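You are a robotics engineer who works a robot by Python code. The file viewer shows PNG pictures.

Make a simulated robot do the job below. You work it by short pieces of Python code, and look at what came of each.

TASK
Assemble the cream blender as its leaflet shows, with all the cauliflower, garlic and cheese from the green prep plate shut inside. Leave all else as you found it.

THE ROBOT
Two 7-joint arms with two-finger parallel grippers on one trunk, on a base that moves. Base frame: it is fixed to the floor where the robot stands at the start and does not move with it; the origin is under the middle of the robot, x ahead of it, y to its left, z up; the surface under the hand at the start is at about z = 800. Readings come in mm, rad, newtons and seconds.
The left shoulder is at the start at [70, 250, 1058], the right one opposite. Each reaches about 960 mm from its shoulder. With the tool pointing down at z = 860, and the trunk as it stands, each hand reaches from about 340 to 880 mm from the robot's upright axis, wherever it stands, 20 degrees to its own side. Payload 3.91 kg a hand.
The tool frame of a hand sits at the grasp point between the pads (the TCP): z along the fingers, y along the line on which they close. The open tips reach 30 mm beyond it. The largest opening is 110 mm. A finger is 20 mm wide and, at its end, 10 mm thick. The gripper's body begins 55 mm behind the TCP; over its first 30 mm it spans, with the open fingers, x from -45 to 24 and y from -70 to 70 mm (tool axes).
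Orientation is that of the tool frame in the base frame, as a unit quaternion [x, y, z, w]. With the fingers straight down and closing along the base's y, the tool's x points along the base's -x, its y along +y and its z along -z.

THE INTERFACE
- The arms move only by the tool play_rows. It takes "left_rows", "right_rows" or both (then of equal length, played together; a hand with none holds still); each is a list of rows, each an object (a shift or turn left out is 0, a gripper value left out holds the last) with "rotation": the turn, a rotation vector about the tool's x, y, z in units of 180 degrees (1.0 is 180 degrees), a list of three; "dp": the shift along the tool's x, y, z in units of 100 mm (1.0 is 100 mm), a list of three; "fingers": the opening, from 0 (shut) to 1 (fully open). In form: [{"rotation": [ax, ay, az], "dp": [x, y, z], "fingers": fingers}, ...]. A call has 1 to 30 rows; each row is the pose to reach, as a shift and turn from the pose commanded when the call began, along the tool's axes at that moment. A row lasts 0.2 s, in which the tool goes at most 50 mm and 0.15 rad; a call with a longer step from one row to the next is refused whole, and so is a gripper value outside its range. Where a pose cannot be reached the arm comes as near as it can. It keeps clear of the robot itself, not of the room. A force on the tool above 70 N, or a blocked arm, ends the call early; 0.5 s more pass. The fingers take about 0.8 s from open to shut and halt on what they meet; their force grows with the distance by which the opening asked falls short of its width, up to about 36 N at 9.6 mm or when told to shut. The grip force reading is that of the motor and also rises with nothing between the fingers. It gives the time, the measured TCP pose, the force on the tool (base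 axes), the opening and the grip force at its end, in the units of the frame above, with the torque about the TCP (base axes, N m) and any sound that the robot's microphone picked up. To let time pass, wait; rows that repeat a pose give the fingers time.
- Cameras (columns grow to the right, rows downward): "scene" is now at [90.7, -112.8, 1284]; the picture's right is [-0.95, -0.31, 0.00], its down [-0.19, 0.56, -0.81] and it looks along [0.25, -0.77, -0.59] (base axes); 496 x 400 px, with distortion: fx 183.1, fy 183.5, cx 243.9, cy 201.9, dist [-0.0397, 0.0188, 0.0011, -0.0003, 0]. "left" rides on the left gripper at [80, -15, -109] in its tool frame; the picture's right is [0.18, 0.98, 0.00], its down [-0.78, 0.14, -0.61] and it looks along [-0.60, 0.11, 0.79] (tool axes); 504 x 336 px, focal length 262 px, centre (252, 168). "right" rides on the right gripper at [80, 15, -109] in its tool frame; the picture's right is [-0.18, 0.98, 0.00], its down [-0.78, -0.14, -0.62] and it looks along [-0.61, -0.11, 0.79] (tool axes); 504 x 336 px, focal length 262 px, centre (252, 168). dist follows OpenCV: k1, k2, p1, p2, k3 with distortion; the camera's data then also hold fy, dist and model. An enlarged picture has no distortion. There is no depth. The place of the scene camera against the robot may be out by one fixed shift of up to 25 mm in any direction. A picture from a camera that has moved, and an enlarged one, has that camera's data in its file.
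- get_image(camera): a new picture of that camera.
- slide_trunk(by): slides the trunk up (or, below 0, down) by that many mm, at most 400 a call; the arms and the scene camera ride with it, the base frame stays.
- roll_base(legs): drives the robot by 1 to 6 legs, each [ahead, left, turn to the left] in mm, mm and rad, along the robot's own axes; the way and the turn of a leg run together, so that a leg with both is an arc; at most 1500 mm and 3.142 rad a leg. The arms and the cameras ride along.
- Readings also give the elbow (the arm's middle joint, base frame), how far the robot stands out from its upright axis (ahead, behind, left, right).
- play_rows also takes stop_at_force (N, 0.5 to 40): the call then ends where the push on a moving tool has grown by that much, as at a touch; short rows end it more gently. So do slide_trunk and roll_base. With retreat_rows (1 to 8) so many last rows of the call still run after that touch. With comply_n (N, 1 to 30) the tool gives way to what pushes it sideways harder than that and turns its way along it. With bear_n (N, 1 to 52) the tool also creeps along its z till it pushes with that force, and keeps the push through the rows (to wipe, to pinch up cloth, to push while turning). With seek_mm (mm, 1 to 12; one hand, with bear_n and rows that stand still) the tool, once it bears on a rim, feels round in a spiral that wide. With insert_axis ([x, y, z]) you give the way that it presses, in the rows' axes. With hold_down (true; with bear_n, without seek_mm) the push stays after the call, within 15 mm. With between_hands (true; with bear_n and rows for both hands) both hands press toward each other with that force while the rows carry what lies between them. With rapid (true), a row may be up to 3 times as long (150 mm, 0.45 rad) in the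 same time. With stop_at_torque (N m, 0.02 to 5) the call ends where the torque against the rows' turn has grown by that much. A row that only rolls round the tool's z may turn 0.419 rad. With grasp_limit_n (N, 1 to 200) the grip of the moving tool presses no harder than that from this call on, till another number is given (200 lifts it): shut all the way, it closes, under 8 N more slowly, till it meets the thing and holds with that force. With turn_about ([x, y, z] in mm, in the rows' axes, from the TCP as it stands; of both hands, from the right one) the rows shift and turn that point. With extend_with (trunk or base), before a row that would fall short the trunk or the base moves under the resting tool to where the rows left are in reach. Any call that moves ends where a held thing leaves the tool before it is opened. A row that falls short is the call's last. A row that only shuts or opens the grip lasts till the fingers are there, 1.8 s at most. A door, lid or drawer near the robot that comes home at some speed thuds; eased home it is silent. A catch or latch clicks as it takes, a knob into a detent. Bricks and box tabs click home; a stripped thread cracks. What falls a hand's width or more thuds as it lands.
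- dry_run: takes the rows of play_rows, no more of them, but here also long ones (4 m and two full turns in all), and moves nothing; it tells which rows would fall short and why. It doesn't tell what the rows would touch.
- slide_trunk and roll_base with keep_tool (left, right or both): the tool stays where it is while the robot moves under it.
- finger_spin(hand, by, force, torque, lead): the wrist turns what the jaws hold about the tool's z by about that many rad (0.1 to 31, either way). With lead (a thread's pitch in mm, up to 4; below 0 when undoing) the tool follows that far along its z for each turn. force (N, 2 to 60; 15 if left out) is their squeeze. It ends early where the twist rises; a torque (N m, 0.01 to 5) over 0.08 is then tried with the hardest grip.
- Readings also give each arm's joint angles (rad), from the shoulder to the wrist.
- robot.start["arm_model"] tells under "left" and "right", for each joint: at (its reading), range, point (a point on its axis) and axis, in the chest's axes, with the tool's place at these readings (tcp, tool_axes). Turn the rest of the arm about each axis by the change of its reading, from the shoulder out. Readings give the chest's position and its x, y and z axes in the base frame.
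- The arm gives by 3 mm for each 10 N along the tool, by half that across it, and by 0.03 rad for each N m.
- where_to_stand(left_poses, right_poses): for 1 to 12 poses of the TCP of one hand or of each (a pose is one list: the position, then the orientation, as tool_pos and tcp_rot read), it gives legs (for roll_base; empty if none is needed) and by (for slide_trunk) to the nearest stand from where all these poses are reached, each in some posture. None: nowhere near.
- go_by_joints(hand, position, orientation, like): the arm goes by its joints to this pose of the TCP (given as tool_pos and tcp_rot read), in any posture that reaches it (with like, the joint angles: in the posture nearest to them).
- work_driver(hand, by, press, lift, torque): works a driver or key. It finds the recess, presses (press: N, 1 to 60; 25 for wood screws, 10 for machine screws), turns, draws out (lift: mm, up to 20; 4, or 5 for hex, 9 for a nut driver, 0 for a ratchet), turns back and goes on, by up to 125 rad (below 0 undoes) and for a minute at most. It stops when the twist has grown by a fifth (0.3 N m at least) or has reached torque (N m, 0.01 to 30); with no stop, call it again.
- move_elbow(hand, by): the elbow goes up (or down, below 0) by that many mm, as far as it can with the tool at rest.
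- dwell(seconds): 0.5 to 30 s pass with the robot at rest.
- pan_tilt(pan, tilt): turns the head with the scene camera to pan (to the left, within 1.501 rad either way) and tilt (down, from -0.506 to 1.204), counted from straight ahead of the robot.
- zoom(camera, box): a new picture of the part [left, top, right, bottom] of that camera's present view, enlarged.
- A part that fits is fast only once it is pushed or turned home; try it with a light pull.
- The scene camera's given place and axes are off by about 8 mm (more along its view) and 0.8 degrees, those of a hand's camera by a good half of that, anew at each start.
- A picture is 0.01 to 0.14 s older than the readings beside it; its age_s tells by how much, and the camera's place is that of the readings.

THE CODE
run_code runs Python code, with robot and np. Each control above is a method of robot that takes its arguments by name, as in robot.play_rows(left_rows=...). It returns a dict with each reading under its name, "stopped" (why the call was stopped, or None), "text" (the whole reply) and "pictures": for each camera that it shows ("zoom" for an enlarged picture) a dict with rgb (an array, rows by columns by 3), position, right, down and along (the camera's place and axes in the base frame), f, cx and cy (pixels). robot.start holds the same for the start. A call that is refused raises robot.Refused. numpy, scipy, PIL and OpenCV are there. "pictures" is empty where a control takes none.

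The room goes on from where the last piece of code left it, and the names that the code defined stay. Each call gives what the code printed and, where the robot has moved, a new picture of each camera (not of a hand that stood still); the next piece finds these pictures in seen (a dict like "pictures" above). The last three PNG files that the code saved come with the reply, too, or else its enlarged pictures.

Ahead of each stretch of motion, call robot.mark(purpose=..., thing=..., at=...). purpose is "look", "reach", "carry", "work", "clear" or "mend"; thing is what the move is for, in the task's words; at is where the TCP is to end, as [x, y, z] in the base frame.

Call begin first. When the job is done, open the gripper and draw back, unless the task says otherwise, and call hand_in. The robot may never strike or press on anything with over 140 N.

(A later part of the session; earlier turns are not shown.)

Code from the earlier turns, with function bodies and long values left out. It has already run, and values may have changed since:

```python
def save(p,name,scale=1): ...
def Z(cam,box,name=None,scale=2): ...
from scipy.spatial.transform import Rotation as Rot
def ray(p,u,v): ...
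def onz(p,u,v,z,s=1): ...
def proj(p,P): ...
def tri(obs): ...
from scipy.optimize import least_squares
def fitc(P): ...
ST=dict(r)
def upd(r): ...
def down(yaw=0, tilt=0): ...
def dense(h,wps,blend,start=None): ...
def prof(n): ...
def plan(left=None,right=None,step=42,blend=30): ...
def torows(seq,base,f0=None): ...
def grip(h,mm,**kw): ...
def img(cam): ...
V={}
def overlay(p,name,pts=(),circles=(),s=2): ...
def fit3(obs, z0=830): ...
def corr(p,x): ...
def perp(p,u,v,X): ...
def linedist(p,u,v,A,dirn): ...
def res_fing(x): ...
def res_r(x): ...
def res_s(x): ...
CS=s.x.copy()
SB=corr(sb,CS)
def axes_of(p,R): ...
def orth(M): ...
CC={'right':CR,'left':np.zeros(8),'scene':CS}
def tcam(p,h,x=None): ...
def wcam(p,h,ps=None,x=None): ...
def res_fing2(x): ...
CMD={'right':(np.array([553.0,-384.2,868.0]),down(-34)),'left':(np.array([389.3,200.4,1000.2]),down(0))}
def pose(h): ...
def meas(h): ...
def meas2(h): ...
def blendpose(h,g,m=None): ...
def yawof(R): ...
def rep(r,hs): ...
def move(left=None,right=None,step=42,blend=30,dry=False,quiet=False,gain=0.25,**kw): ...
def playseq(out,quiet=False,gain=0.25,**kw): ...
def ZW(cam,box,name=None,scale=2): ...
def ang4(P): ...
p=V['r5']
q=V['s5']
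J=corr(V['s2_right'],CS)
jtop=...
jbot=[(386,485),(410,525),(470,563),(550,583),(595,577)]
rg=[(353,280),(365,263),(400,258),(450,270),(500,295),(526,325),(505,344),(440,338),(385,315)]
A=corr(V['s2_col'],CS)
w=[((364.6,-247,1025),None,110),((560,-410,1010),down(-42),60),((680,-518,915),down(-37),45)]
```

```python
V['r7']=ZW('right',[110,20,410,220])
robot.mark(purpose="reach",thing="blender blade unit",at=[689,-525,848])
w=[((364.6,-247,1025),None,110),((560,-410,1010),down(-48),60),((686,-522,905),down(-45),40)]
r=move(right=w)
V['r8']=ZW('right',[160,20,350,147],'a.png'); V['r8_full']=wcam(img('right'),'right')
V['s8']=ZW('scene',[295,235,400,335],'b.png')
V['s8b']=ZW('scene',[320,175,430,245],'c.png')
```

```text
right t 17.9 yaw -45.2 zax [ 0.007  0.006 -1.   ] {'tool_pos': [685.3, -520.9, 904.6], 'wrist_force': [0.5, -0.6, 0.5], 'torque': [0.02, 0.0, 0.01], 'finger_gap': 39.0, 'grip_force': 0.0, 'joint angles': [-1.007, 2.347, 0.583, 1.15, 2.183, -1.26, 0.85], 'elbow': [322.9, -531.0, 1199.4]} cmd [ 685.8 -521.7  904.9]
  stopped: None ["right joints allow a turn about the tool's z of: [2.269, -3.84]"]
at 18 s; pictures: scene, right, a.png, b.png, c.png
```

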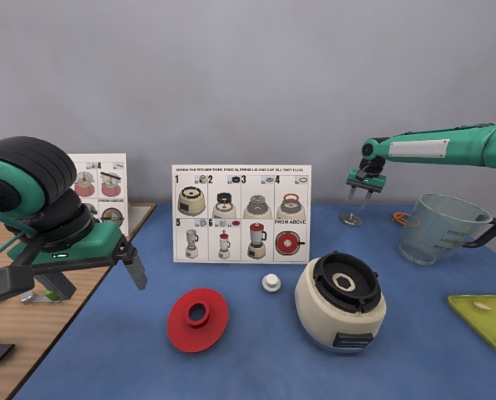

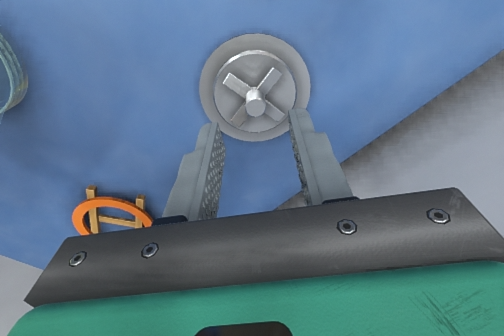

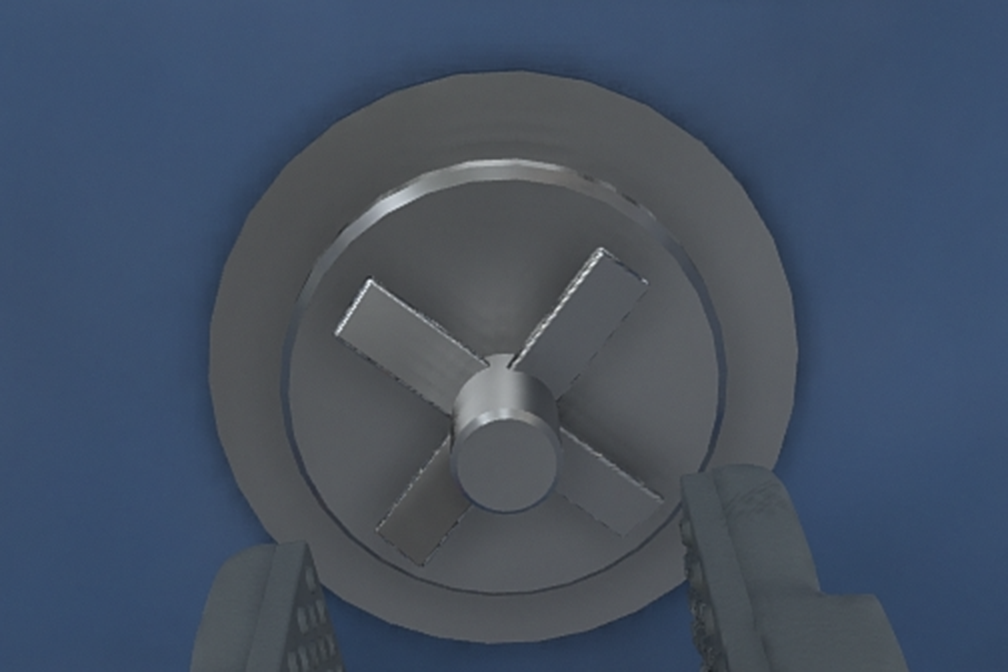

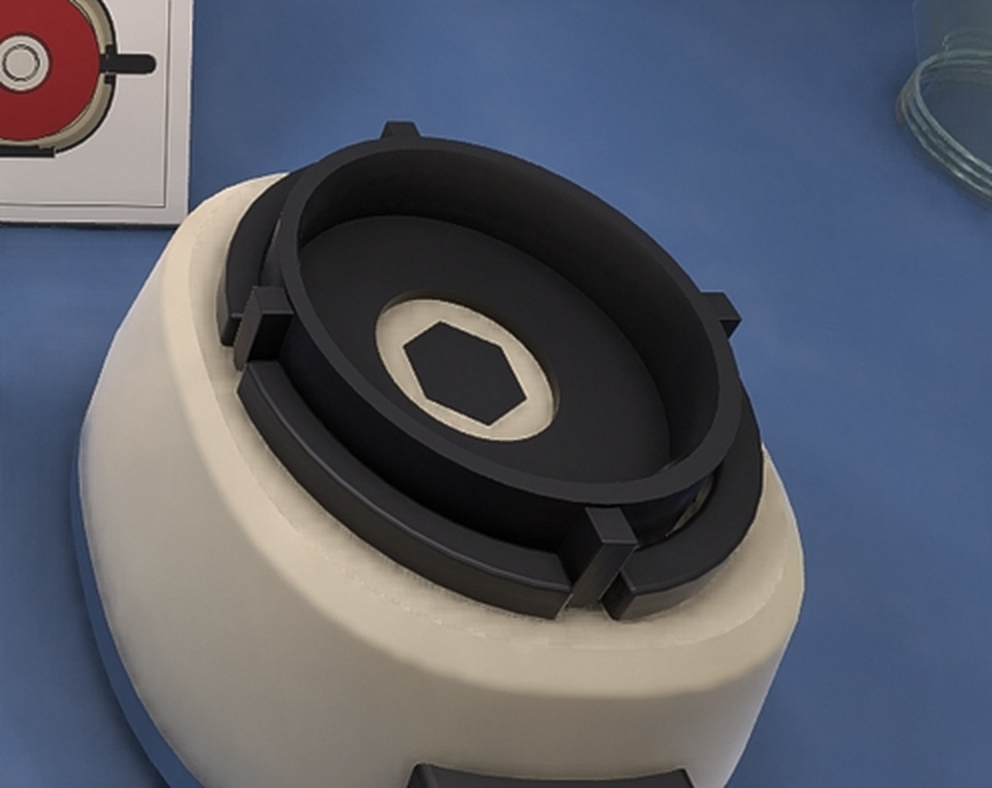

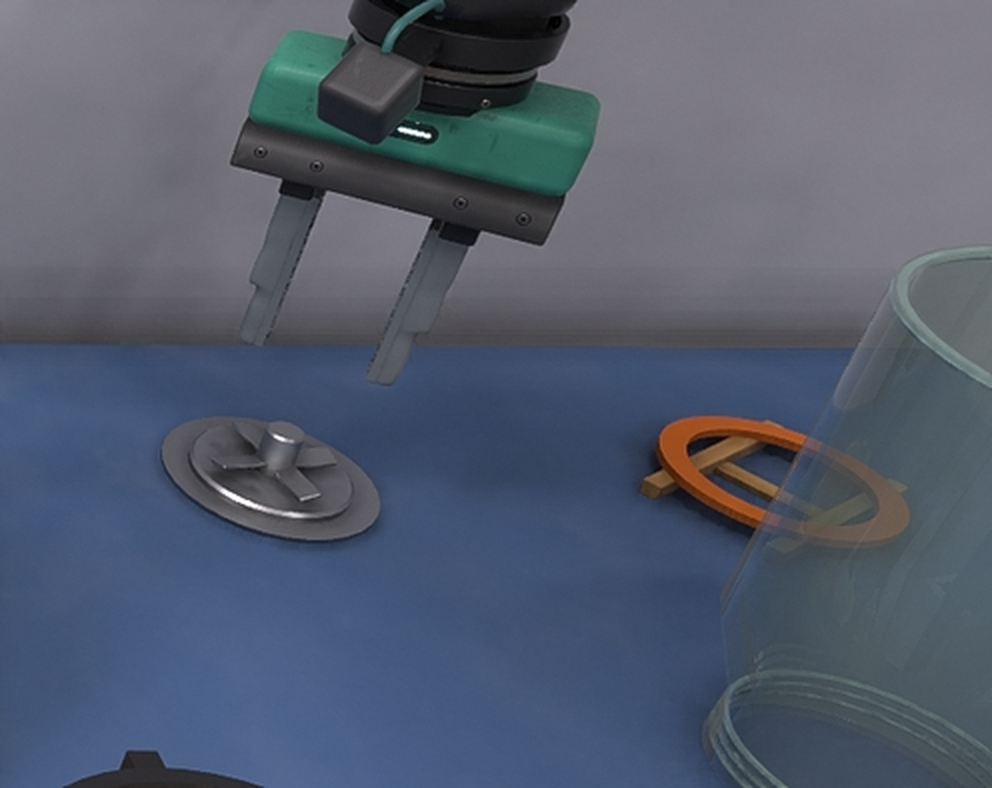

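```python
def est(h):
    P,R=meas2(h); p0,R0=pose(h)
    return (p0+0.3*(P-p0), R0*Rot.from_rotvec(0.8*(R0.inv()*R).as_rotvec()))
def ZW(cam,box,name=None,scale=2):
    p=Z(cam,box,name,scale) if box is not None else img(cam)
    if box is None and name: save(p,name,scale)
    return corr(p,CC['scene']) if cam=='scene' else wcam(p,cam,est(cam))
e=est('right'); print(e[0],e[1].apply([0,0,1]),pose('right')[1].apply([0,0,1]))
p=V['r8']=wcam(V['r8'],'right',e)
A=corr(V['s2_col'],CS)
bo=[(209,370),(247,216),(340,120),(440,78),(522,70),(640,101),(740,185),(798,350),(780,455),(650,602),(520,642),(400,632),(330,596),(250,510)]
bi=[(289,390),(320,290),(390,213),(500,180),(600,203),(680,275),(719,380),(690,490),(600,574),(505,593),(400,569),(320,495)]
for zz in (800,803,806): print(zz,fitc([onz(p,u,v,zz,2) for u,v in bo]),fitc([onz(p,u,v,zz+5,2) for u,v in bi]))
for zz in (822,826,830): print(zz,onz(p,507,464,zz,2),np.linalg.norm(onz(p,450,458,zz,2)-onz(p,563,458,zz,2)))
print(tri([(p,507/2,464/2),(A,483/2,235/2)]))
print(tri([(p,624/2,265/2),(A,391/2,276/2)]),tri([(p,354/2,306/2),(A,517/2,322/2)]))
V['r8_ring']=ZW('right',[60,170,180,250],'a.png')
```

```text
[ 685.38  -521.241  905.051] [ 0.004  0.005 -1.   ] [ 0.002  0.001 -1.   ]
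800 (array([ 690.858, -527.435]), np.float64(46.69), 0.33) (array([ 691.086, -527.287]), np.float64(33.36), 0.27)
803 (array([ 690.118, -526.457]), np.float64(46.03), 0.33) (array([ 690.324, -526.288]), np.float64(32.88), 0.27)
806 (array([ 689.377, -525.478]), np.float64(45.36), 0.32) (array([ 689.562, -525.288]), np.float64(32.39), 0.26)
822 [ 692.016 -528.516  822.   ] 16.593490694089386
826 [ 690.89  -527.038  826.   ] 16.243547091869427
830 [ 689.764 -525.559  830.   ] 15.89360348964944
(array([ 691.1  , -526.861,  825.887]), [0.3, 0.3])
(array([ 691.393, -498.146,  811.543]), [0.0, 0.0]) (array([ 662.736, -524.377,  811.936]), [0.2, 0.2])
at 18 s; pictures: a.png
```

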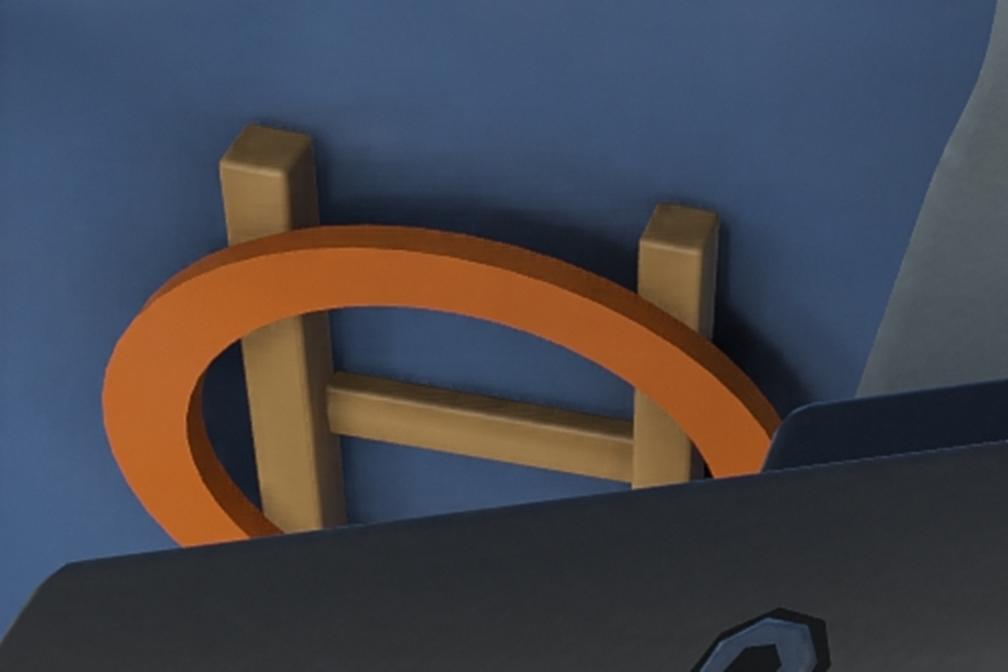

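```python
CMD['right']=e
r=move(right=[((690.7,-527,870),down(-45),34),((690.7,-527,845),down(-45),34)],step=25,blend=10)
r=grip('right',0,grasp_limit_n=30)
V['r9']=ZW('right',[130,20,400,200],'a.png')
```

```text
right t 19.1 yaw -45.3 zax [ 0.001 -0.003 -1.   ] {'tool_pos': [691.0, -527.8, 844.7], 'wrist_force': [-0.4, 1.0, -0.9], 'torque': [-0.02, 0.01, 0.0], 'finger_gap': 34.7, 'grip_force': 0.1, 'joint angles': [-1.124, 2.356, 0.592, 1.107, 2.182, -1.175, 0.829], 'elbow': [339.4, -525.2, 1168.2]} cmd [ 690.8 -527.2  844.9]
  stopped: None ["right joints allow a turn about the tool's z of: [2.269, -3.84]"]
right t 20.3 yaw -44.7 zax [ 0.  0. -1.] {'tool_pos': [691.0, -528.3, 844.8], 'wrist_force': [0.0, -0.2, 1.5], 'torque': [-0.02, 0.01, 0.01], 'finger_gap': 15.2, 'grip_force': 30.8, 'joint angles': [-1.129, 2.36, 0.593, 1.101, 2.185, -1.178, 0.819], 'elbow': [338.9, -525.0, 1165.0]} cmd [ 690.8 -527.2  844.9]
  stopped: None ['left_mean force: [-0.17, 0.27, -0.06]', 'right_mean force: [0.06, -0.23, 0.02]', "right joints allow a turn about the tool's z of: [2.269, -3.84]"]
at 20 s; pictures: scene, right, a.png
```

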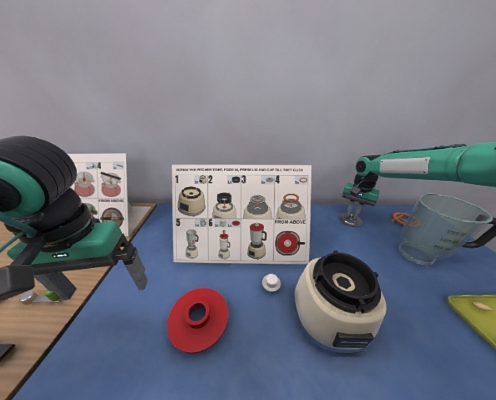

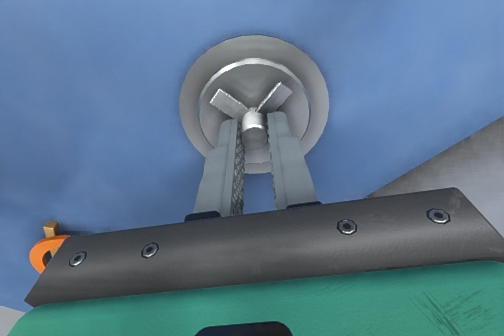

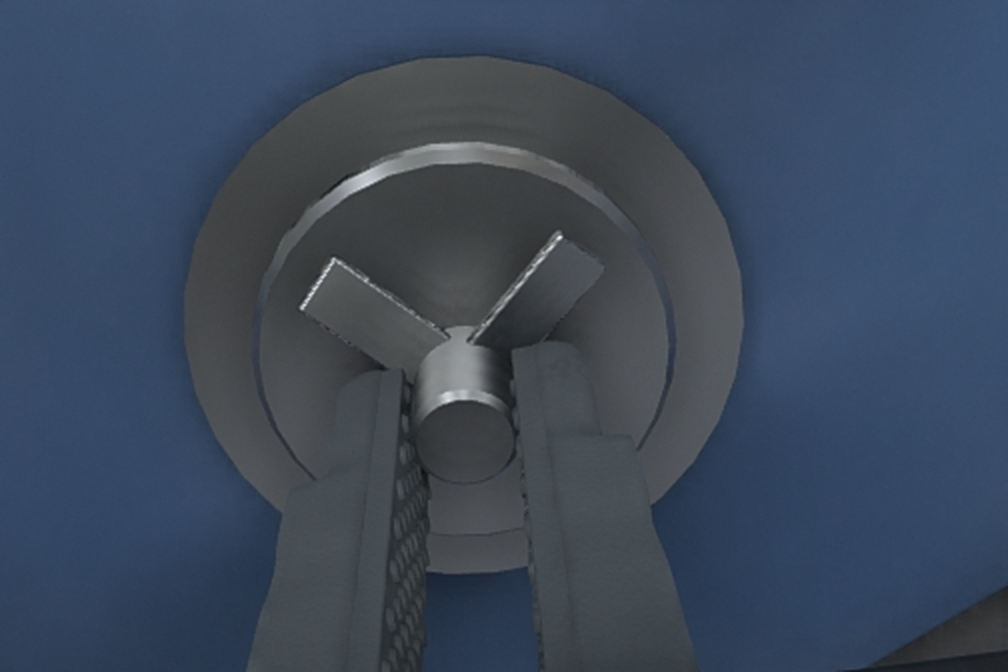

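```python
def ont(p,u,v,zt,s=2): return onz(p,u,v,zt,s)
bo9=[(185,300),(215,200),(290,112),(380,66),(470,55),(550,66),(665,130),(730,230),(744,320),(715,430),(665,500),(470,573),(270,500),(205,410)]
pt=tcam(V['r9'],'right'); print(fitc([ont(pt,u,v,42) for u,v in bo9]), ont(pt,464,440,19))
robot.mark(purpose="carry",thing="blender blade unit",at=[364.7,-246.8,973.5])
w=[((690,-527,890),None),((560,-415,1020),None),((390,-269,1040),None),((364.7,-246.8,1014),down(-45))]
r=move(right=w)
V['r10']=ZW('right',[110,0,410,200],'a.png')
V['s10']=ZW('scene',[295,225,400,325],'b.png')
```

```text
(array([3.486, 0.324]), np.float64(46.17), 0.26) [ 1.958 -0.476 19.   ]
right t 24.3 yaw -44.7 zax [-0.002  0.001 -1.   ] {'tool_pos': [364.6, -248.2, 1015.6], 'wrist_force': [-0.6, -0.8, -1.5], 'torque': [0.0, -0.01, 0.02], 'finger_gap': 15.2, 'grip_force': 30.3, 'joint angles': [-0.264, 2.314, 0.592, 2.372, 2.241, -1.218, 1.784], 'elbow': [159.5, -538.4, 1323.2]} cmd [ 364.7 -247.2 1014.4]
  stopped: None ["right joints allow a turn about the tool's z of: [1.396, -5.061]"]
at 24 s; pictures: scene, right, a.png, b.png
```

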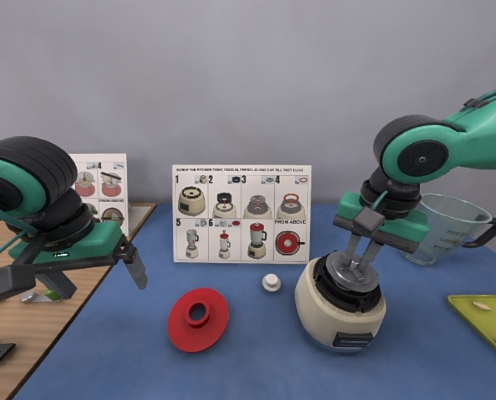

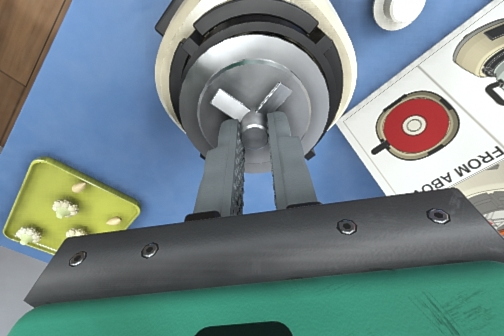

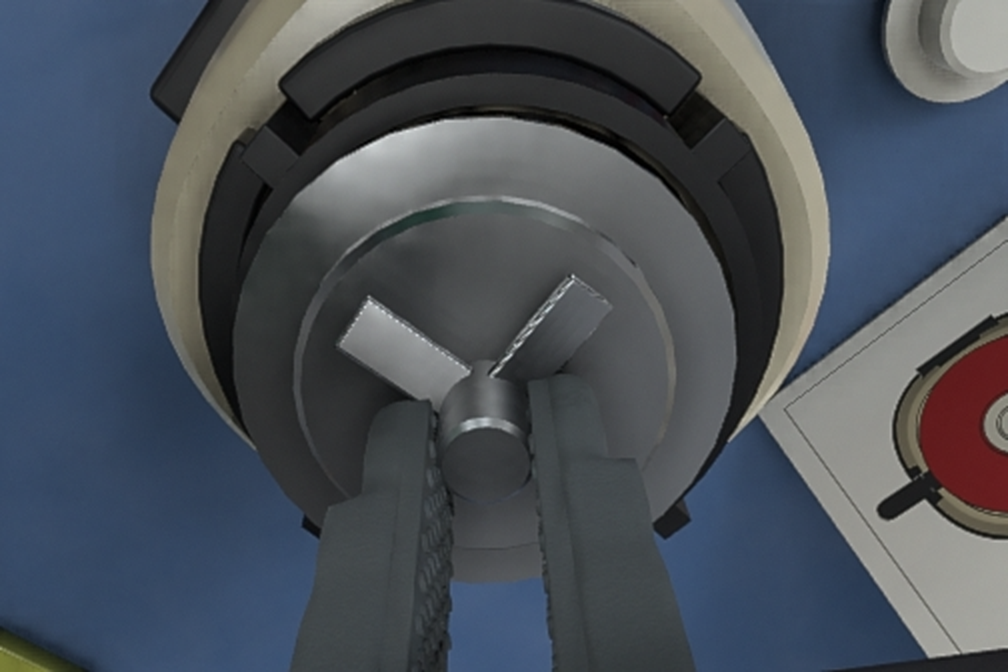

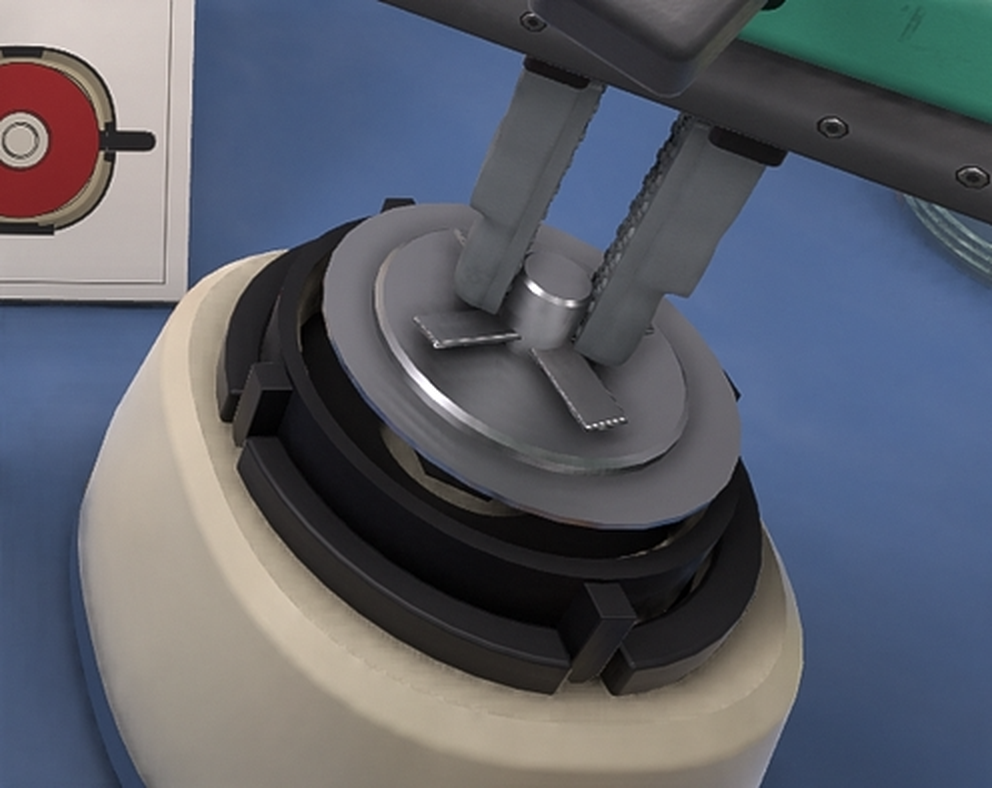

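```python
p=V['r10'];q=V['s10']; zt=p['pose'][0][2]; print(p['pose'][0])
b10=[(232,345),(260,243),(330,166),(410,126),(485,117),(560,127),(665,185),(722,280),(736,370),(715,450),(660,522),(490,583),(310,515),(255,448)]
bs10=[(323,290),(345,232),(410,205),(470,204),(700,318),(742,420),(720,490),(660,526),(600,529),(500,503),(400,435),(345,365)]
for dz in (42,44,46): print(dz,fitc([onz(p,u,v,zt-dz,2) for u,v in b10]),fitc([onz(q,u,v,zt-dz,2) for u,v in bs10]))
ribs10=[(253,143),(738,134),(680,528),(311,535)]
for zz in (951,953.5): RP=np.array([onz(p,u,v,zz,2) for u,v in ribs10]); print('collar ribs',RP.mean(0),np.linalg.norm(RP-RP.mean(0),axis=1))
c8=[(278,240),(300,175),(350,145),(410,136),(500,153),(600,205),(690,283),(741,395),(720,460),(660,497),(590,503),(480,472),(380,410),(310,328)]
for zz in (957,960): print('collar scene',fitc([onz(V['s8'],u,v,zz,2) for u,v in c8]))
print(tri([(p,485/2,463/2),(q,556/2,275/2)]))
V['r10_plate']=ZW('right',[0,145,165,255],'a.png')
V['r10_cap']=ZW('right',[355,0,445,60],'b.png')
```

```text
[ 364.476 -247.381 1014.69 ]
42 (array([ 362.009, -244.831]), np.float64(46.19), 0.38) (array([ 363.957, -251.258]), np.float64(46.76), 0.94)
44 (array([ 362.602, -245.644]), np.float64(46.81), 0.39) (array([ 365.196, -252.809]), np.float64(47.07), 0.94)
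46 (array([ 363.195, -246.457]), np.float64(47.43), 0.39) (array([ 366.434, -254.36 ]), np.float64(47.38), 0.95)
collar ribs [ 366.5   -247.403  951.   ] [60.955 61.197 61.346 61.917]
collar ribs [ 365.788 -246.478  953.5  ] [60.061 60.299 60.445 61.008]
collar scene (array([ 367.41 , -251.075]), np.float64(52.24), 0.67)
collar scene (array([ 365.621, -248.87 ]), np.float64(51.75), 0.66)
(array([ 356.072, -238.499, 1012.713]), [0.8, 0.8])
at 24 s; pictures: a.png, b.png
```

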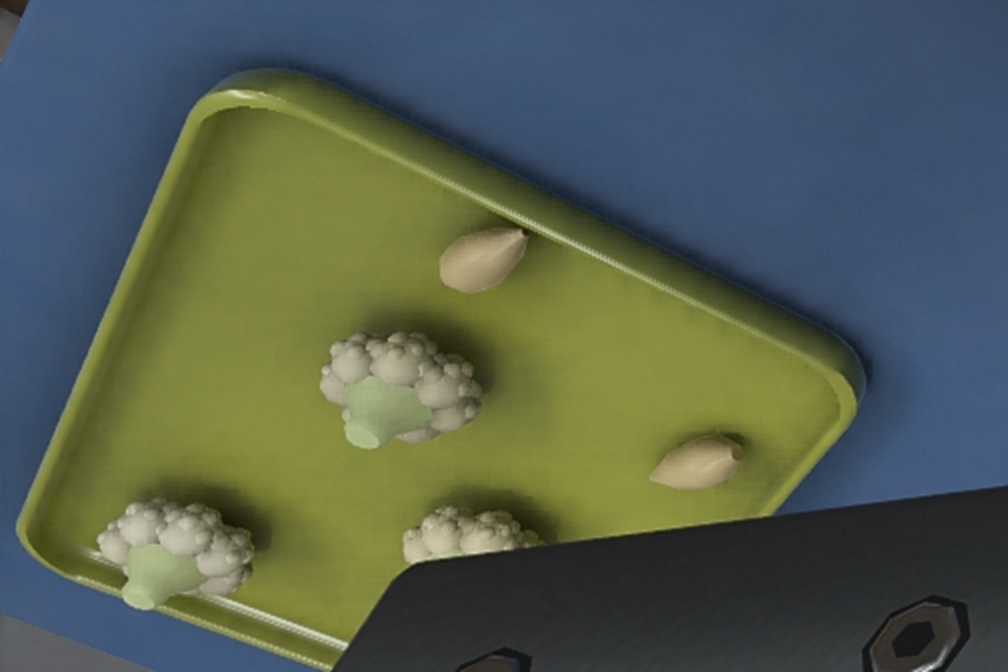

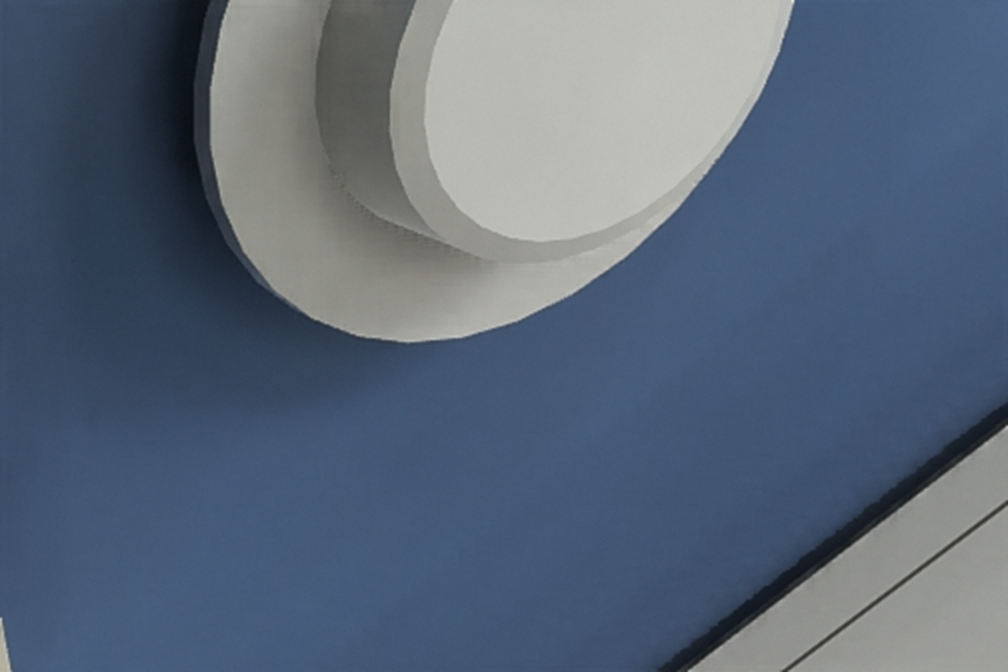

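```python
P=pose('right')[0]+[3.4,-0.9,0]
r=move(right=[((P[0],P[1],1007),None),((P[0],P[1],969),None)],step=8,blend=2,stop_at_force=4)
V['r11']=ZW('right',[110,0,410,200],'a.png')
V['s11']=ZW('scene',[295,225,400,325],'b.png')
```

```text
right t 26.9 yaw -44.7 zax [-0.003 -0.001 -1.   ] {'tool_pos': [369.5, -248.5, 974.2], 'wrist_force': [-0.2, -1.1, 0.2], 'torque': [0.0, -0.01, 0.01], 'finger_gap': 15.2, 'grip_force': 30.1, 'joint angles': [-0.347, 2.328, 0.55, 2.409, 2.133, -1.119, 1.831], 'elbow': [182.1, -534.4, 1317.1]} cmd [ 369.3 -248.9  974.9]
  stopped: stopped in row 8 (right hand): the force on the tool changed by as much as was asked; the commanded pose now lies on the row's line, as far along as the tool got ["right joints allow a turn about the tool's z of: [1.222, -5.061]", "stopped in row 8 (right hand): the force on the tool changed by as much as was asked; the commanded pose now lies on the row's line, as far along as the tool got"]
at 27 s; pictures: scene, right, a.png, b.png
```

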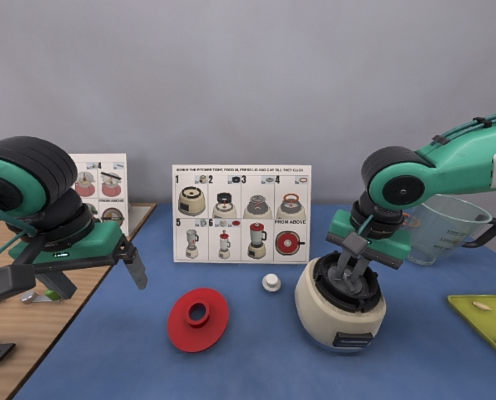

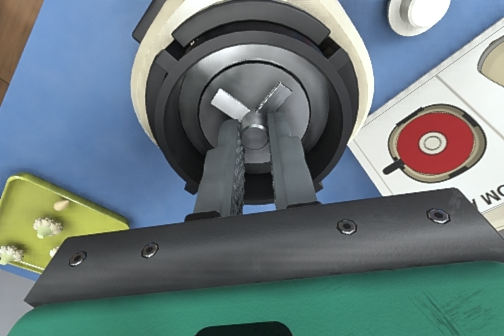

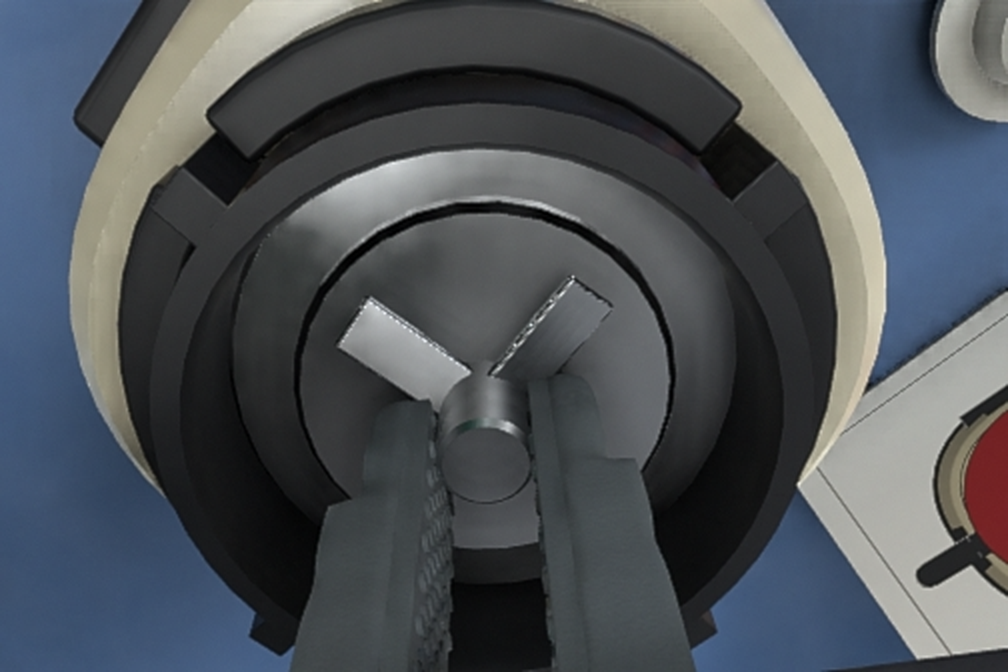

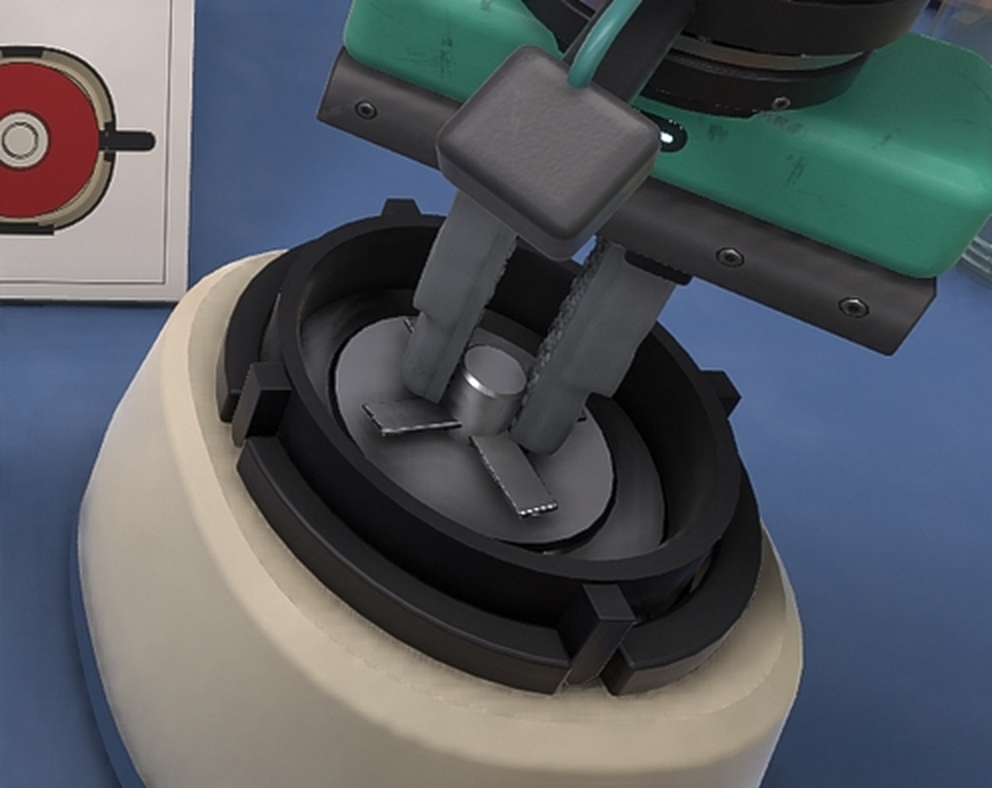

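```python
f11=ZW('right',None)
f10=wcam(V['r10'],'right',V['r10']['pose']); f10.update(f=261.6,cx=252,cy=168)
print('edge',[onz(f10,u,v,800) for u,v in [(71,0),(0,152),(0,246),(45,262)]])
f5=wcam(V['r5'],'right',V['r5']['pose']); f5.update(f=261.6,cx=252,cy=168)
print('edge',[onz(f5,u,v,800) for u,v in [(82,0),(15,262)]])
pp=V['r10_plate']
print('food',[onz(pp,u,v,812,2).round() for u,v in [(480,262),(697,463),(400,380),(175,545),(470,545)]], 'plate',[onz(pp,u,v,812,2).round() for u,v in [(215,90),(855,390),(20,540)]])
pr=V['r8_ring']; ps=V['s8b']
ro=[(103,400),(130,330),(200,275),(300,251),(400,249),(520,275),(640,328),(730,390),(770,440),(120,465),(183,545)]
ri=[(186,420),(205,368),(260,328),(370,306),(480,320),(580,356),(660,408),(712,476),(200,478),(250,536)]
rso=[(657,445),(675,422),(720,416),(790,430),(860,464),(910,513),(880,541),(820,538),(740,513),(680,478)]
print(fit3([(pr,ro),(ps,rso)],812))
for zz in (811,813): print(fitc([onz(pr,u,v,zz,2) for u,v in ro]),fitc([onz(pr,u,v,zz,2) for u,v in ri]))
ra=[onz(pr,u,v,808,2) for u,v in [(252,167),(292,530),(668,246),(662,484),(328,412),(632,460)]]; print(np.array(ra))
for i in (0,2): d=ra[i+1]-ra[i]; print(np.degrees(np.arctan2(d[1],d[0])))
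print('rail end',tri([(pr,668/2,246/2),(ps,651/2,482/2)]))
V['s11j']=ZW('scene',[385,180,496,280],'a.png')
```

```text
edge [array([ 180.778, -314.777,  800.   ]), array([ 136.309, -577.099,  800.   ]), array([ 155.539, -842.981,  800.   ]), array([ 239.908, -853.938,  800.   ])]
edge [array([ 189.049, -278.07 ,  800.   ]), array([  98.037, -829.293,  800.   ])]
food [array([ 251., -571.,  812.]), array([ 322., -618.,  812.]), array([ 244., -630.,  812.]), array([ 202., -746.,  812.]), array([ 276., -695.,  812.])] plate [array([ 186., -549.,  812.]), array([ 349., -563.,  812.]), array([ 163., -770.,  812.])]
(array([ 644.273, -744.293,  812.854,   44.843]), 1.23)
(array([ 644.688, -748.826]), np.float64(45.77), 0.2) (array([ 644.566, -749.045]), np.float64(35.35), 0.1)
(array([ 644.627, -745.931]), np.float64(45.31), 0.2) (array([ 644.507, -746.148]), np.float64(35.0), 0.1)
[[ 605.155 -706.718  808.   ]
 [ 627.701 -777.069  808.   ]
 [ 652.754 -691.41   808.   ]
 [ 668.356 -737.709  808.   ]
 [ 625.178 -748.175  808.   ]
 [ 663.086 -734.985  808.   ]]
-72.23075530667636
-71.37744132760645
rail end (array([ 652.774, -688.16 ,  809.659]), [0.9, 0.9])
at 27 s; pictures: a.png
```

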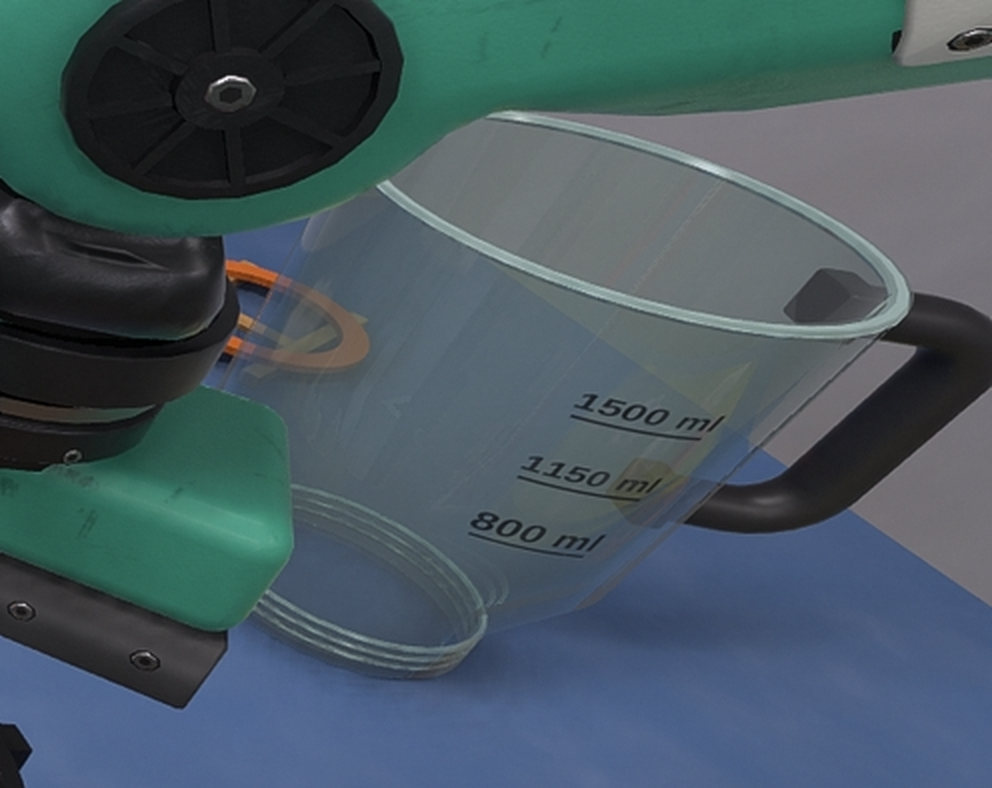

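```python
AM=robot.start['arm_model']
def fk(h,q):
    m=AM[h]; P=[np.array(x,float) for x in m['point']]+[np.array(m['tcp'],float)]; Ax=[np.array(x,float) for x in m['axis']]
    R=np.eye(3);t=np.zeros(3);out=[]
    for i in range(7):
        out.append(R@P[i]+t)
        Ri=Rot.from_rotvec(Ax[i]/np.linalg.norm(Ax[i])*(q[i]-m['at'][i])).as_matrix()
        t=t+R@(P[i]-Ri@P[i]);R=R@Ri
    out.append(R@P[7]+t)
    return np.array(out),R@np.array(m['tool_axes']).T
def ik(h,P,Rt,chest,q0):
    lo,hi=np.array(AM[h]['range']).T; q0=np.clip(q0,lo+.03,hi-.03)
    def f(q):
        o,R=fk(h,q); return np.r_[o[7]+chest-P,200*(Rt.inv()*Rot.from_matrix(R)).as_rotvec(),0.5*(q-q0)[:6]]
    s=least_squares(f,q0,bounds=(lo+.02,hi-.02)); return s.x,np.linalg.norm(s.fun[:6]).round(1),(fk(h,s.x)[0][3]+chest).round()
q0=np.array(ST['right_joint angles']); ch=np.array(ST['chest position']); print(fk('right',q0)[0][7]+ch,ch)
for sh,up in ((200,100),(250,100),(200,180)):
    c_=ch+[-0.163*sh,-0.987*sh,up]; print('--',sh,up)
    for nm,P,yw in [('ring',(644,-745,832),18),('coll',(365,-247,970),45),('jug',(430,-623,980),90),('jugfar',(433,-247,1115),90),('jugnear',(297,-247,1115),-90),('jugright',(365,-315,1170),0),('g1',(251,-571,835),0),('g1hi',(251,-571,1100),0),('c3',(202,-746,840),-40),('drop',(365,-247,1200),0)]:
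        print(nm,*ik('right',np.array(P,float),down(yw),c_,np.r_[q0[:6],0.5]))
print('handle',[onz(V['s11j'],u,v,zz,2) for u,v,zz in [(830,290,975),(975,325,975),(645,490,878),(800,505,878)]])
```

```text
[ 365.806 -248.155  978.474] [   3.3   -0.8 1058.1]
-- 200 100
ring [-1.132  2.546  0.062  1.206  2.711 -0.717 -0.529] 27.4 [ 346. -670. 1283.]
coll [-1.132  2.546  1.142  2.295  1.734 -1.061  0.808] 46.1 [ 349. -656. 1298.]
jug [-0.445  2.119  0.168  2.062  1.894 -1.07  -0.993] 0.0 [ 145. -786. 1342.]
jugfar [-1.132  2.546  1.475  2.031  1.961 -1.435 -0.157] 33.1 [ 347. -654. 1304.]
jugnear [-0.761  2.546  1.249  2.312  2.26  -1.161  2.982] 42.7 [ 277. -655. 1403.]
jugright [-0.612  2.546  1.104  2.138  2.312 -1.332  1.258] 0.0 [ 239. -656. 1434.]
g1 [-0.518  1.868 -0.185  2.493  1.129 -0.941  1.118] 2.4 [ 110. -830. 1249.]
g1hi [ 0.444  2.202 -0.214  2.493  2.171 -1.309  0.626] 3.5 [ -46. -771. 1378.]
c3 [-0.264  2.254 -0.921  2.26   1.544 -0.251  1.132] 0.0 [ 111. -766. 1389.]
drop [-0.959  2.546  1.571  2.076  2.18  -1.52   1.497] 29.5 [ 317. -654. 1357.]
-- 250 100
ring [-1.132  2.546  0.173  1.262  2.557 -0.719 -0.361] 27.2 [ 338. -717. 1284.]
coll [-1.132  2.546  1.156  2.28   1.741 -0.968  0.797] 82.4 [ 341. -705. 1298.]
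jug [-0.553  2.212  0.287  2.094  1.917 -1.021 -0.876] 0.0 [ 173. -813. 1357.]
jugfar [-1.132  2.546  1.468  2.039  1.951 -1.304 -0.151] 69.6 [ 339. -704. 1304.]
jugnear [-0.89   2.546  1.351  2.268  2.213 -1.143  2.982] 73.8 [ 297. -704. 1372.]
jugright [-1.034  2.546  1.571  2.094  2.108 -1.554  1.508] 15.2 [ 323. -703. 1336.]
g1 [-0.861  2.546 -0.065  2.493  0.895 -0.426  1.791] 11.2 [ 292. -721. 1360.]
g1hi [ 0.188  2.218  0.082  2.493  2.24  -1.264  0.767] 12.5 [   2. -814. 1401.]
c3 [-0.199  2.184 -0.847  2.363  1.266 -0.415  1.456] 0.0 [  84. -831. 1371.]
drop [-0.974  2.546  1.571  2.08   2.159 -1.394  1.5  ] 65.6 [ 312. -703. 1353.]
-- 200 180
ring [-1.132  2.544  0.     1.358  2.709 -0.464 -0.509] 78.1 [ 345. -671. 1363.]
coll [-1.132  2.546  0.913  2.318  1.569 -0.828  0.822] 73.3 [ 350. -658. 1374.]
jug [-0.668  2.124  0.188  2.045  1.762 -0.905 -0.922] 0.0 [ 184. -784. 1395.]
jugfar [-1.132  2.546  1.276  2.101  1.864 -1.231 -0.149] 38.9 [ 349. -655. 1380.]
jugnear [-0.944  2.546  1.174  2.353  2.069 -1.066  2.982] 56.5 [ 318. -655. 1434.]
jugright [-0.771  2.546  1.081  2.238  2.116 -1.217  1.377] 0.0 [ 281. -656. 1478.]
g1 [-1.121  1.877  0.194  2.372  0.879 -0.858  1.276] 0.0 [ 157. -827. 1276.]
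g1hi [ 1.08   1.691 -0.904  2.493  1.828 -1.65   0.832] 23.4 [  14. -845. 1266.]
c3 [-0.362  2.007 -0.835  2.155  1.132 -0.347  1.465] 0.0 [ 104. -815. 1381.]
drop [-1.132  2.546  1.559  2.176  2.002 -1.465  1.575] 26.8 [ 347. -654. 1386.]
handle [array([ 461.724, -689.04 ,  975.   ]), array([ 439.555, -713.352,  975.   ]), array([ 462.728, -690.914,  878.   ]), array([ 448.068, -739.298,  878.   ])]
at 27 s; pictures: none, as the robot has not moved
```

```python
def ikw(h,P,Rt,stand,q0):
    x,y,hd,up=stand; Rb=Rot.from_euler('z',hd,degrees=True); c_=np.array([x,y,1058+up])+Rb.apply([7,-1.5,0])
    q,e,_=ik(h,Rb.inv().apply(np.array(P,float)-c_),Rb.inv()*Rt,np.zeros(3),q0)
    return q,e,Rb.apply(fk(h,q)[0])+c_
def jugclear(o):
    pts=np.linspace(o[3],o[5],30); d=np.linalg.norm(pts[:,:2]-[489,-623],axis=1)-70
    return np.min(np.hypot(np.maximum(d,0),pts[:,2]-995)).round()
T=[('ring',(644,-745,832),18),('coll',(365,-247,970),45),('jug',(430,-623,980),90),('jfar',(433,-247,1115),90),('jnear',(297,-247,1115),-20),('jleft',(365,-179,1115),0),('jright',(365,-315,1170),0),('g1',(251,-571,835),0),('g1hi',(280,-540,1100),0),('c3',(202,-746,840),-40),('drop',(365,-247,1200),0)]
for sh,hd,up in ((0,0,0),(100,0,0),(100,0,50),(130,0,0),(130,8,0),(130,8,50),(160,10,30)):
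    st=(-4-0.163*sh,-0.987*sh,hd,up); o=[]
    for nm,P,yw in T:
        q,e,pts=ikw('right',P,down(yw),st,np.r_[q0[:6],0.5]); o.append((nm,float(e),round(q[1],2)) if nm!='ring' else (nm,float(e),q.round(2),pts[3].round(),float(jugclear(pts))))
    print(sh,hd,up,' '.join(str(x).replace('np.float64','') for x in o))
```

```text
0 0 0 ('ring', 23.4, array([-1.13,  2.36,  0.  ,  0.77,  2.8 , -1.07, -0.9 ]), array([ 335., -531., 1163.]), 66.0) ('coll', 0.0, (2.34)) ('jug', 0.0, (2.19)) ('jfar', 0.0, (2.43)) ('jnear', 0.0, (2.25)) ('jleft', 0.0, (2.49)) ('jright', 0.0, (2.25)) ('g1', 0.0, (2.42)) ('g1hi', 0.0, (2.55)) ('c3', 0.0, (2.3)) ('drop', 0.0, (2.39))
100 0 0 ('ring', 0.0, array([-1.13,  2.39,  0.23,  0.89,  2.57, -1.12, -0.66]), array([ 327., -619., 1168.]), 78.0) ('coll', 0.0, (2.55)) ('jug', 0.0, (2.15)) ('jfar', 0.0, (2.55)) ('jnear', 0.0, (2.51)) ('jleft', 7.5, (2.55)) ('jright', 0.0, (2.45)) ('g1', 0.0, (2.41)) ('g1hi', 0.0, (2.44)) ('c3', 0.0, (2.39)) ('drop', 0.0, (2.55))
100 0 50 ('ring', 15.9, array([-1.13,  2.47,  0.  ,  0.99,  2.81, -0.91, -0.75]), array([ 344., -599., 1225.]), 87.0) ('coll', 0.0, (2.55)) ('jug', 0.0, (2.13)) ('jfar', 0.0, (2.55)) ('jnear', 0.0, (2.52)) ('jleft', 5.3, (2.55)) ('jright', 0.0, (2.43)) ('g1', 0.0, (2.28)) ('g1hi', 0.0, (2.47)) ('c3', 0.0, (2.3)) ('drop', 0.0, (2.55))
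130 0 0 ('ring', 0.0, array([-1.13,  2.34,  0.39,  0.97,  2.37, -1.14, -0.52]), array([ 313., -660., 1164.]), 81.0) ('coll', 0.0, (2.55)) ('jug', 0.0, (2.13)) ('jfar', 0.0, (2.55)) ('jnear', 0.0, (2.55)) ('jleft', 29.2, (2.55)) ('jright', 0.0, (2.51)) ('g1', 1.9, (2.3)) ('g1hi', 0.0, (2.36)) ('c3', 0.0, (2.42)) ('drop', 0.0, (2.55))
130 8 0 ('ring', 0.0, array([-0.96,  2.1 ,  0.33,  1.09,  2.2 , -1.15, -0.46]), array([ 308., -680., 1163.]), 83.0) ('coll', 0.0, (2.54)) ('jug', 0.0, (2.33)) ('jfar', 0.0, (2.55)) ('jnear', 0.0, (2.47)) ('jleft', 0.0, (2.55)) ('jright', 0.0, (2.38)) ('g1', 11.9, (2.29)) ('g1hi', 0.0, (2.55)) ('c3', 0.0, (2.47)) ('drop', 0.0, (2.53))
130 8 50 ('ring', 0.0, array([-1.09,  2.1 ,  0.36,  1.07,  2.24, -1.06, -0.48]), array([ 322., -676., 1191.]), 90.0) ('coll', 0.0, (2.55)) ('jug', 0.0, (2.31)) ('jfar', 0.0, (2.55)) ('jnear', 0.0, (2.47)) ('jleft', 0.0, (2.55)) ('jright', 0.0, (2.35)) ('g1', 4.2, (2.3)) ('g1hi', 0.0, (2.55)) ('c3', 0.0, (2.35)) ('drop', 0.0, (2.51))
160 10 30 ('ring', 0.0, array([-0.96,  2.07,  0.3 ,  1.17,  2.17, -1.08, -0.38]), array([ 314., -705., 1186.]), 93.0) ('coll', 0.0, (2.55)) ('jug', 0.0, (2.34)) ('jfar', 0.0, (2.55)) ('jnear', 0.0, (2.52)) ('jleft', 0.0, (2.55)) ('jright', 0.0, (2.39)) ('g1', 23.4, (2.17)) ('g1hi', 0.0, (2.55)) ('c3', 0.0, (2.43)) ('drop', 0.0, (2.55))
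at 27 s; pictures: none, as the robot has not moved
```

```python
robot.mark(purpose="clear",thing="blender blade unit",at=[369,-249,1040])
grip('right',32)
r=move(right=[((369,-249,1040),down(-45),32)],quiet=True)
robot.mark(purpose="reach",thing="orange seal ring",at=[644,-745,832])
r=upd(robot.roll_base(legs=[[-20,-108,0.05]])); print(r['text'])
for h in('left','right'): blendpose(h,1,meas2(h))
w=[((600,-500,1050),down(-10),30),((655,-700,1010),down(12)),((644,-745,960),down(16)),((644,-745,885),down(16))]
move(right=w,dry=True)
V['s12']=ZW('scene',[240,230,360,340],'a.png')
```

```text
right t 27.4 yaw -44.7 zax [-0.003 -0.001 -1.   ] {'tool_pos': [369.6, -248.3, 974.5], 'wrist_force': [0.4, 0.8, 0.6], 'torque': [0.05, 0.01, 0.02], 'finger_gap': 32.2, 'grip_force': 0.1, 'joint angles': [-0.349, 2.328, 0.552, 2.409, 2.135, -1.121, 1.829], 'elbow': [181.9, -535.1, 1316.1]} cmd [ 369.3 -248.9  974.9]
  stopped: None ['left_mean force: [-0.03, -0.14, -0.16]', 'right_mean force: [0.13, -0.51, -0.02]', "right joints allow a turn about the tool's z of: [1.222, -5.061]"]
t: 30.0
left_tool_pos: [361.9, 110.3, 1001.5]
left_tcp_rot: [-0.025, 1.0, -0.001, 0.001]
left_wrist_force: [0.5, -0.2, 0.3]
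left_torque: [0.0, 0.02, 0.01]
left_finger_gap: 110.0
left_grip_force: 0.1
left_joint angles: [1.695, 0.913, -1.257, 2.316, -1.232, 1.812, -1.684]
left_elbow: [280.6, 462.5, 1097.0]
right_tool_pos: [361.7, -340.7, 1039.8]
right_tcp_rot: [0.361, 0.932, 0.001, -0.002]
right_wrist_force: [0.1, -0.4, 0.2]
right_torque: [0.0, -0.02, -0.03]
right_finger_gap: 32.2
right_grip_force: 0.0
right_joint angles: [-0.232, 2.318, 0.613, 2.327, 2.295, -1.274, 1.758]
right_elbow: [157.0, -636.4, 1324.7]
trunk travel left (down, up): [-493.0, 447.0]
robot x, y, heading: [-18.6, -106.2, 0.048]
stands out: [434.0, 290.0, 630.0, 620.0]
chest position: [-15.4, -109.2, 1056.7]
chest axes: [[0.9987, 0.0505, -0.0027], [-0.0505, 0.9987, 0.001], [0.0027, -0.0008, 1.0]]
head pan, tilt: [-0.15, 0.599]
17 rows; every row is in reach
at 30 s; pictures: scene, right, left, a.png
```

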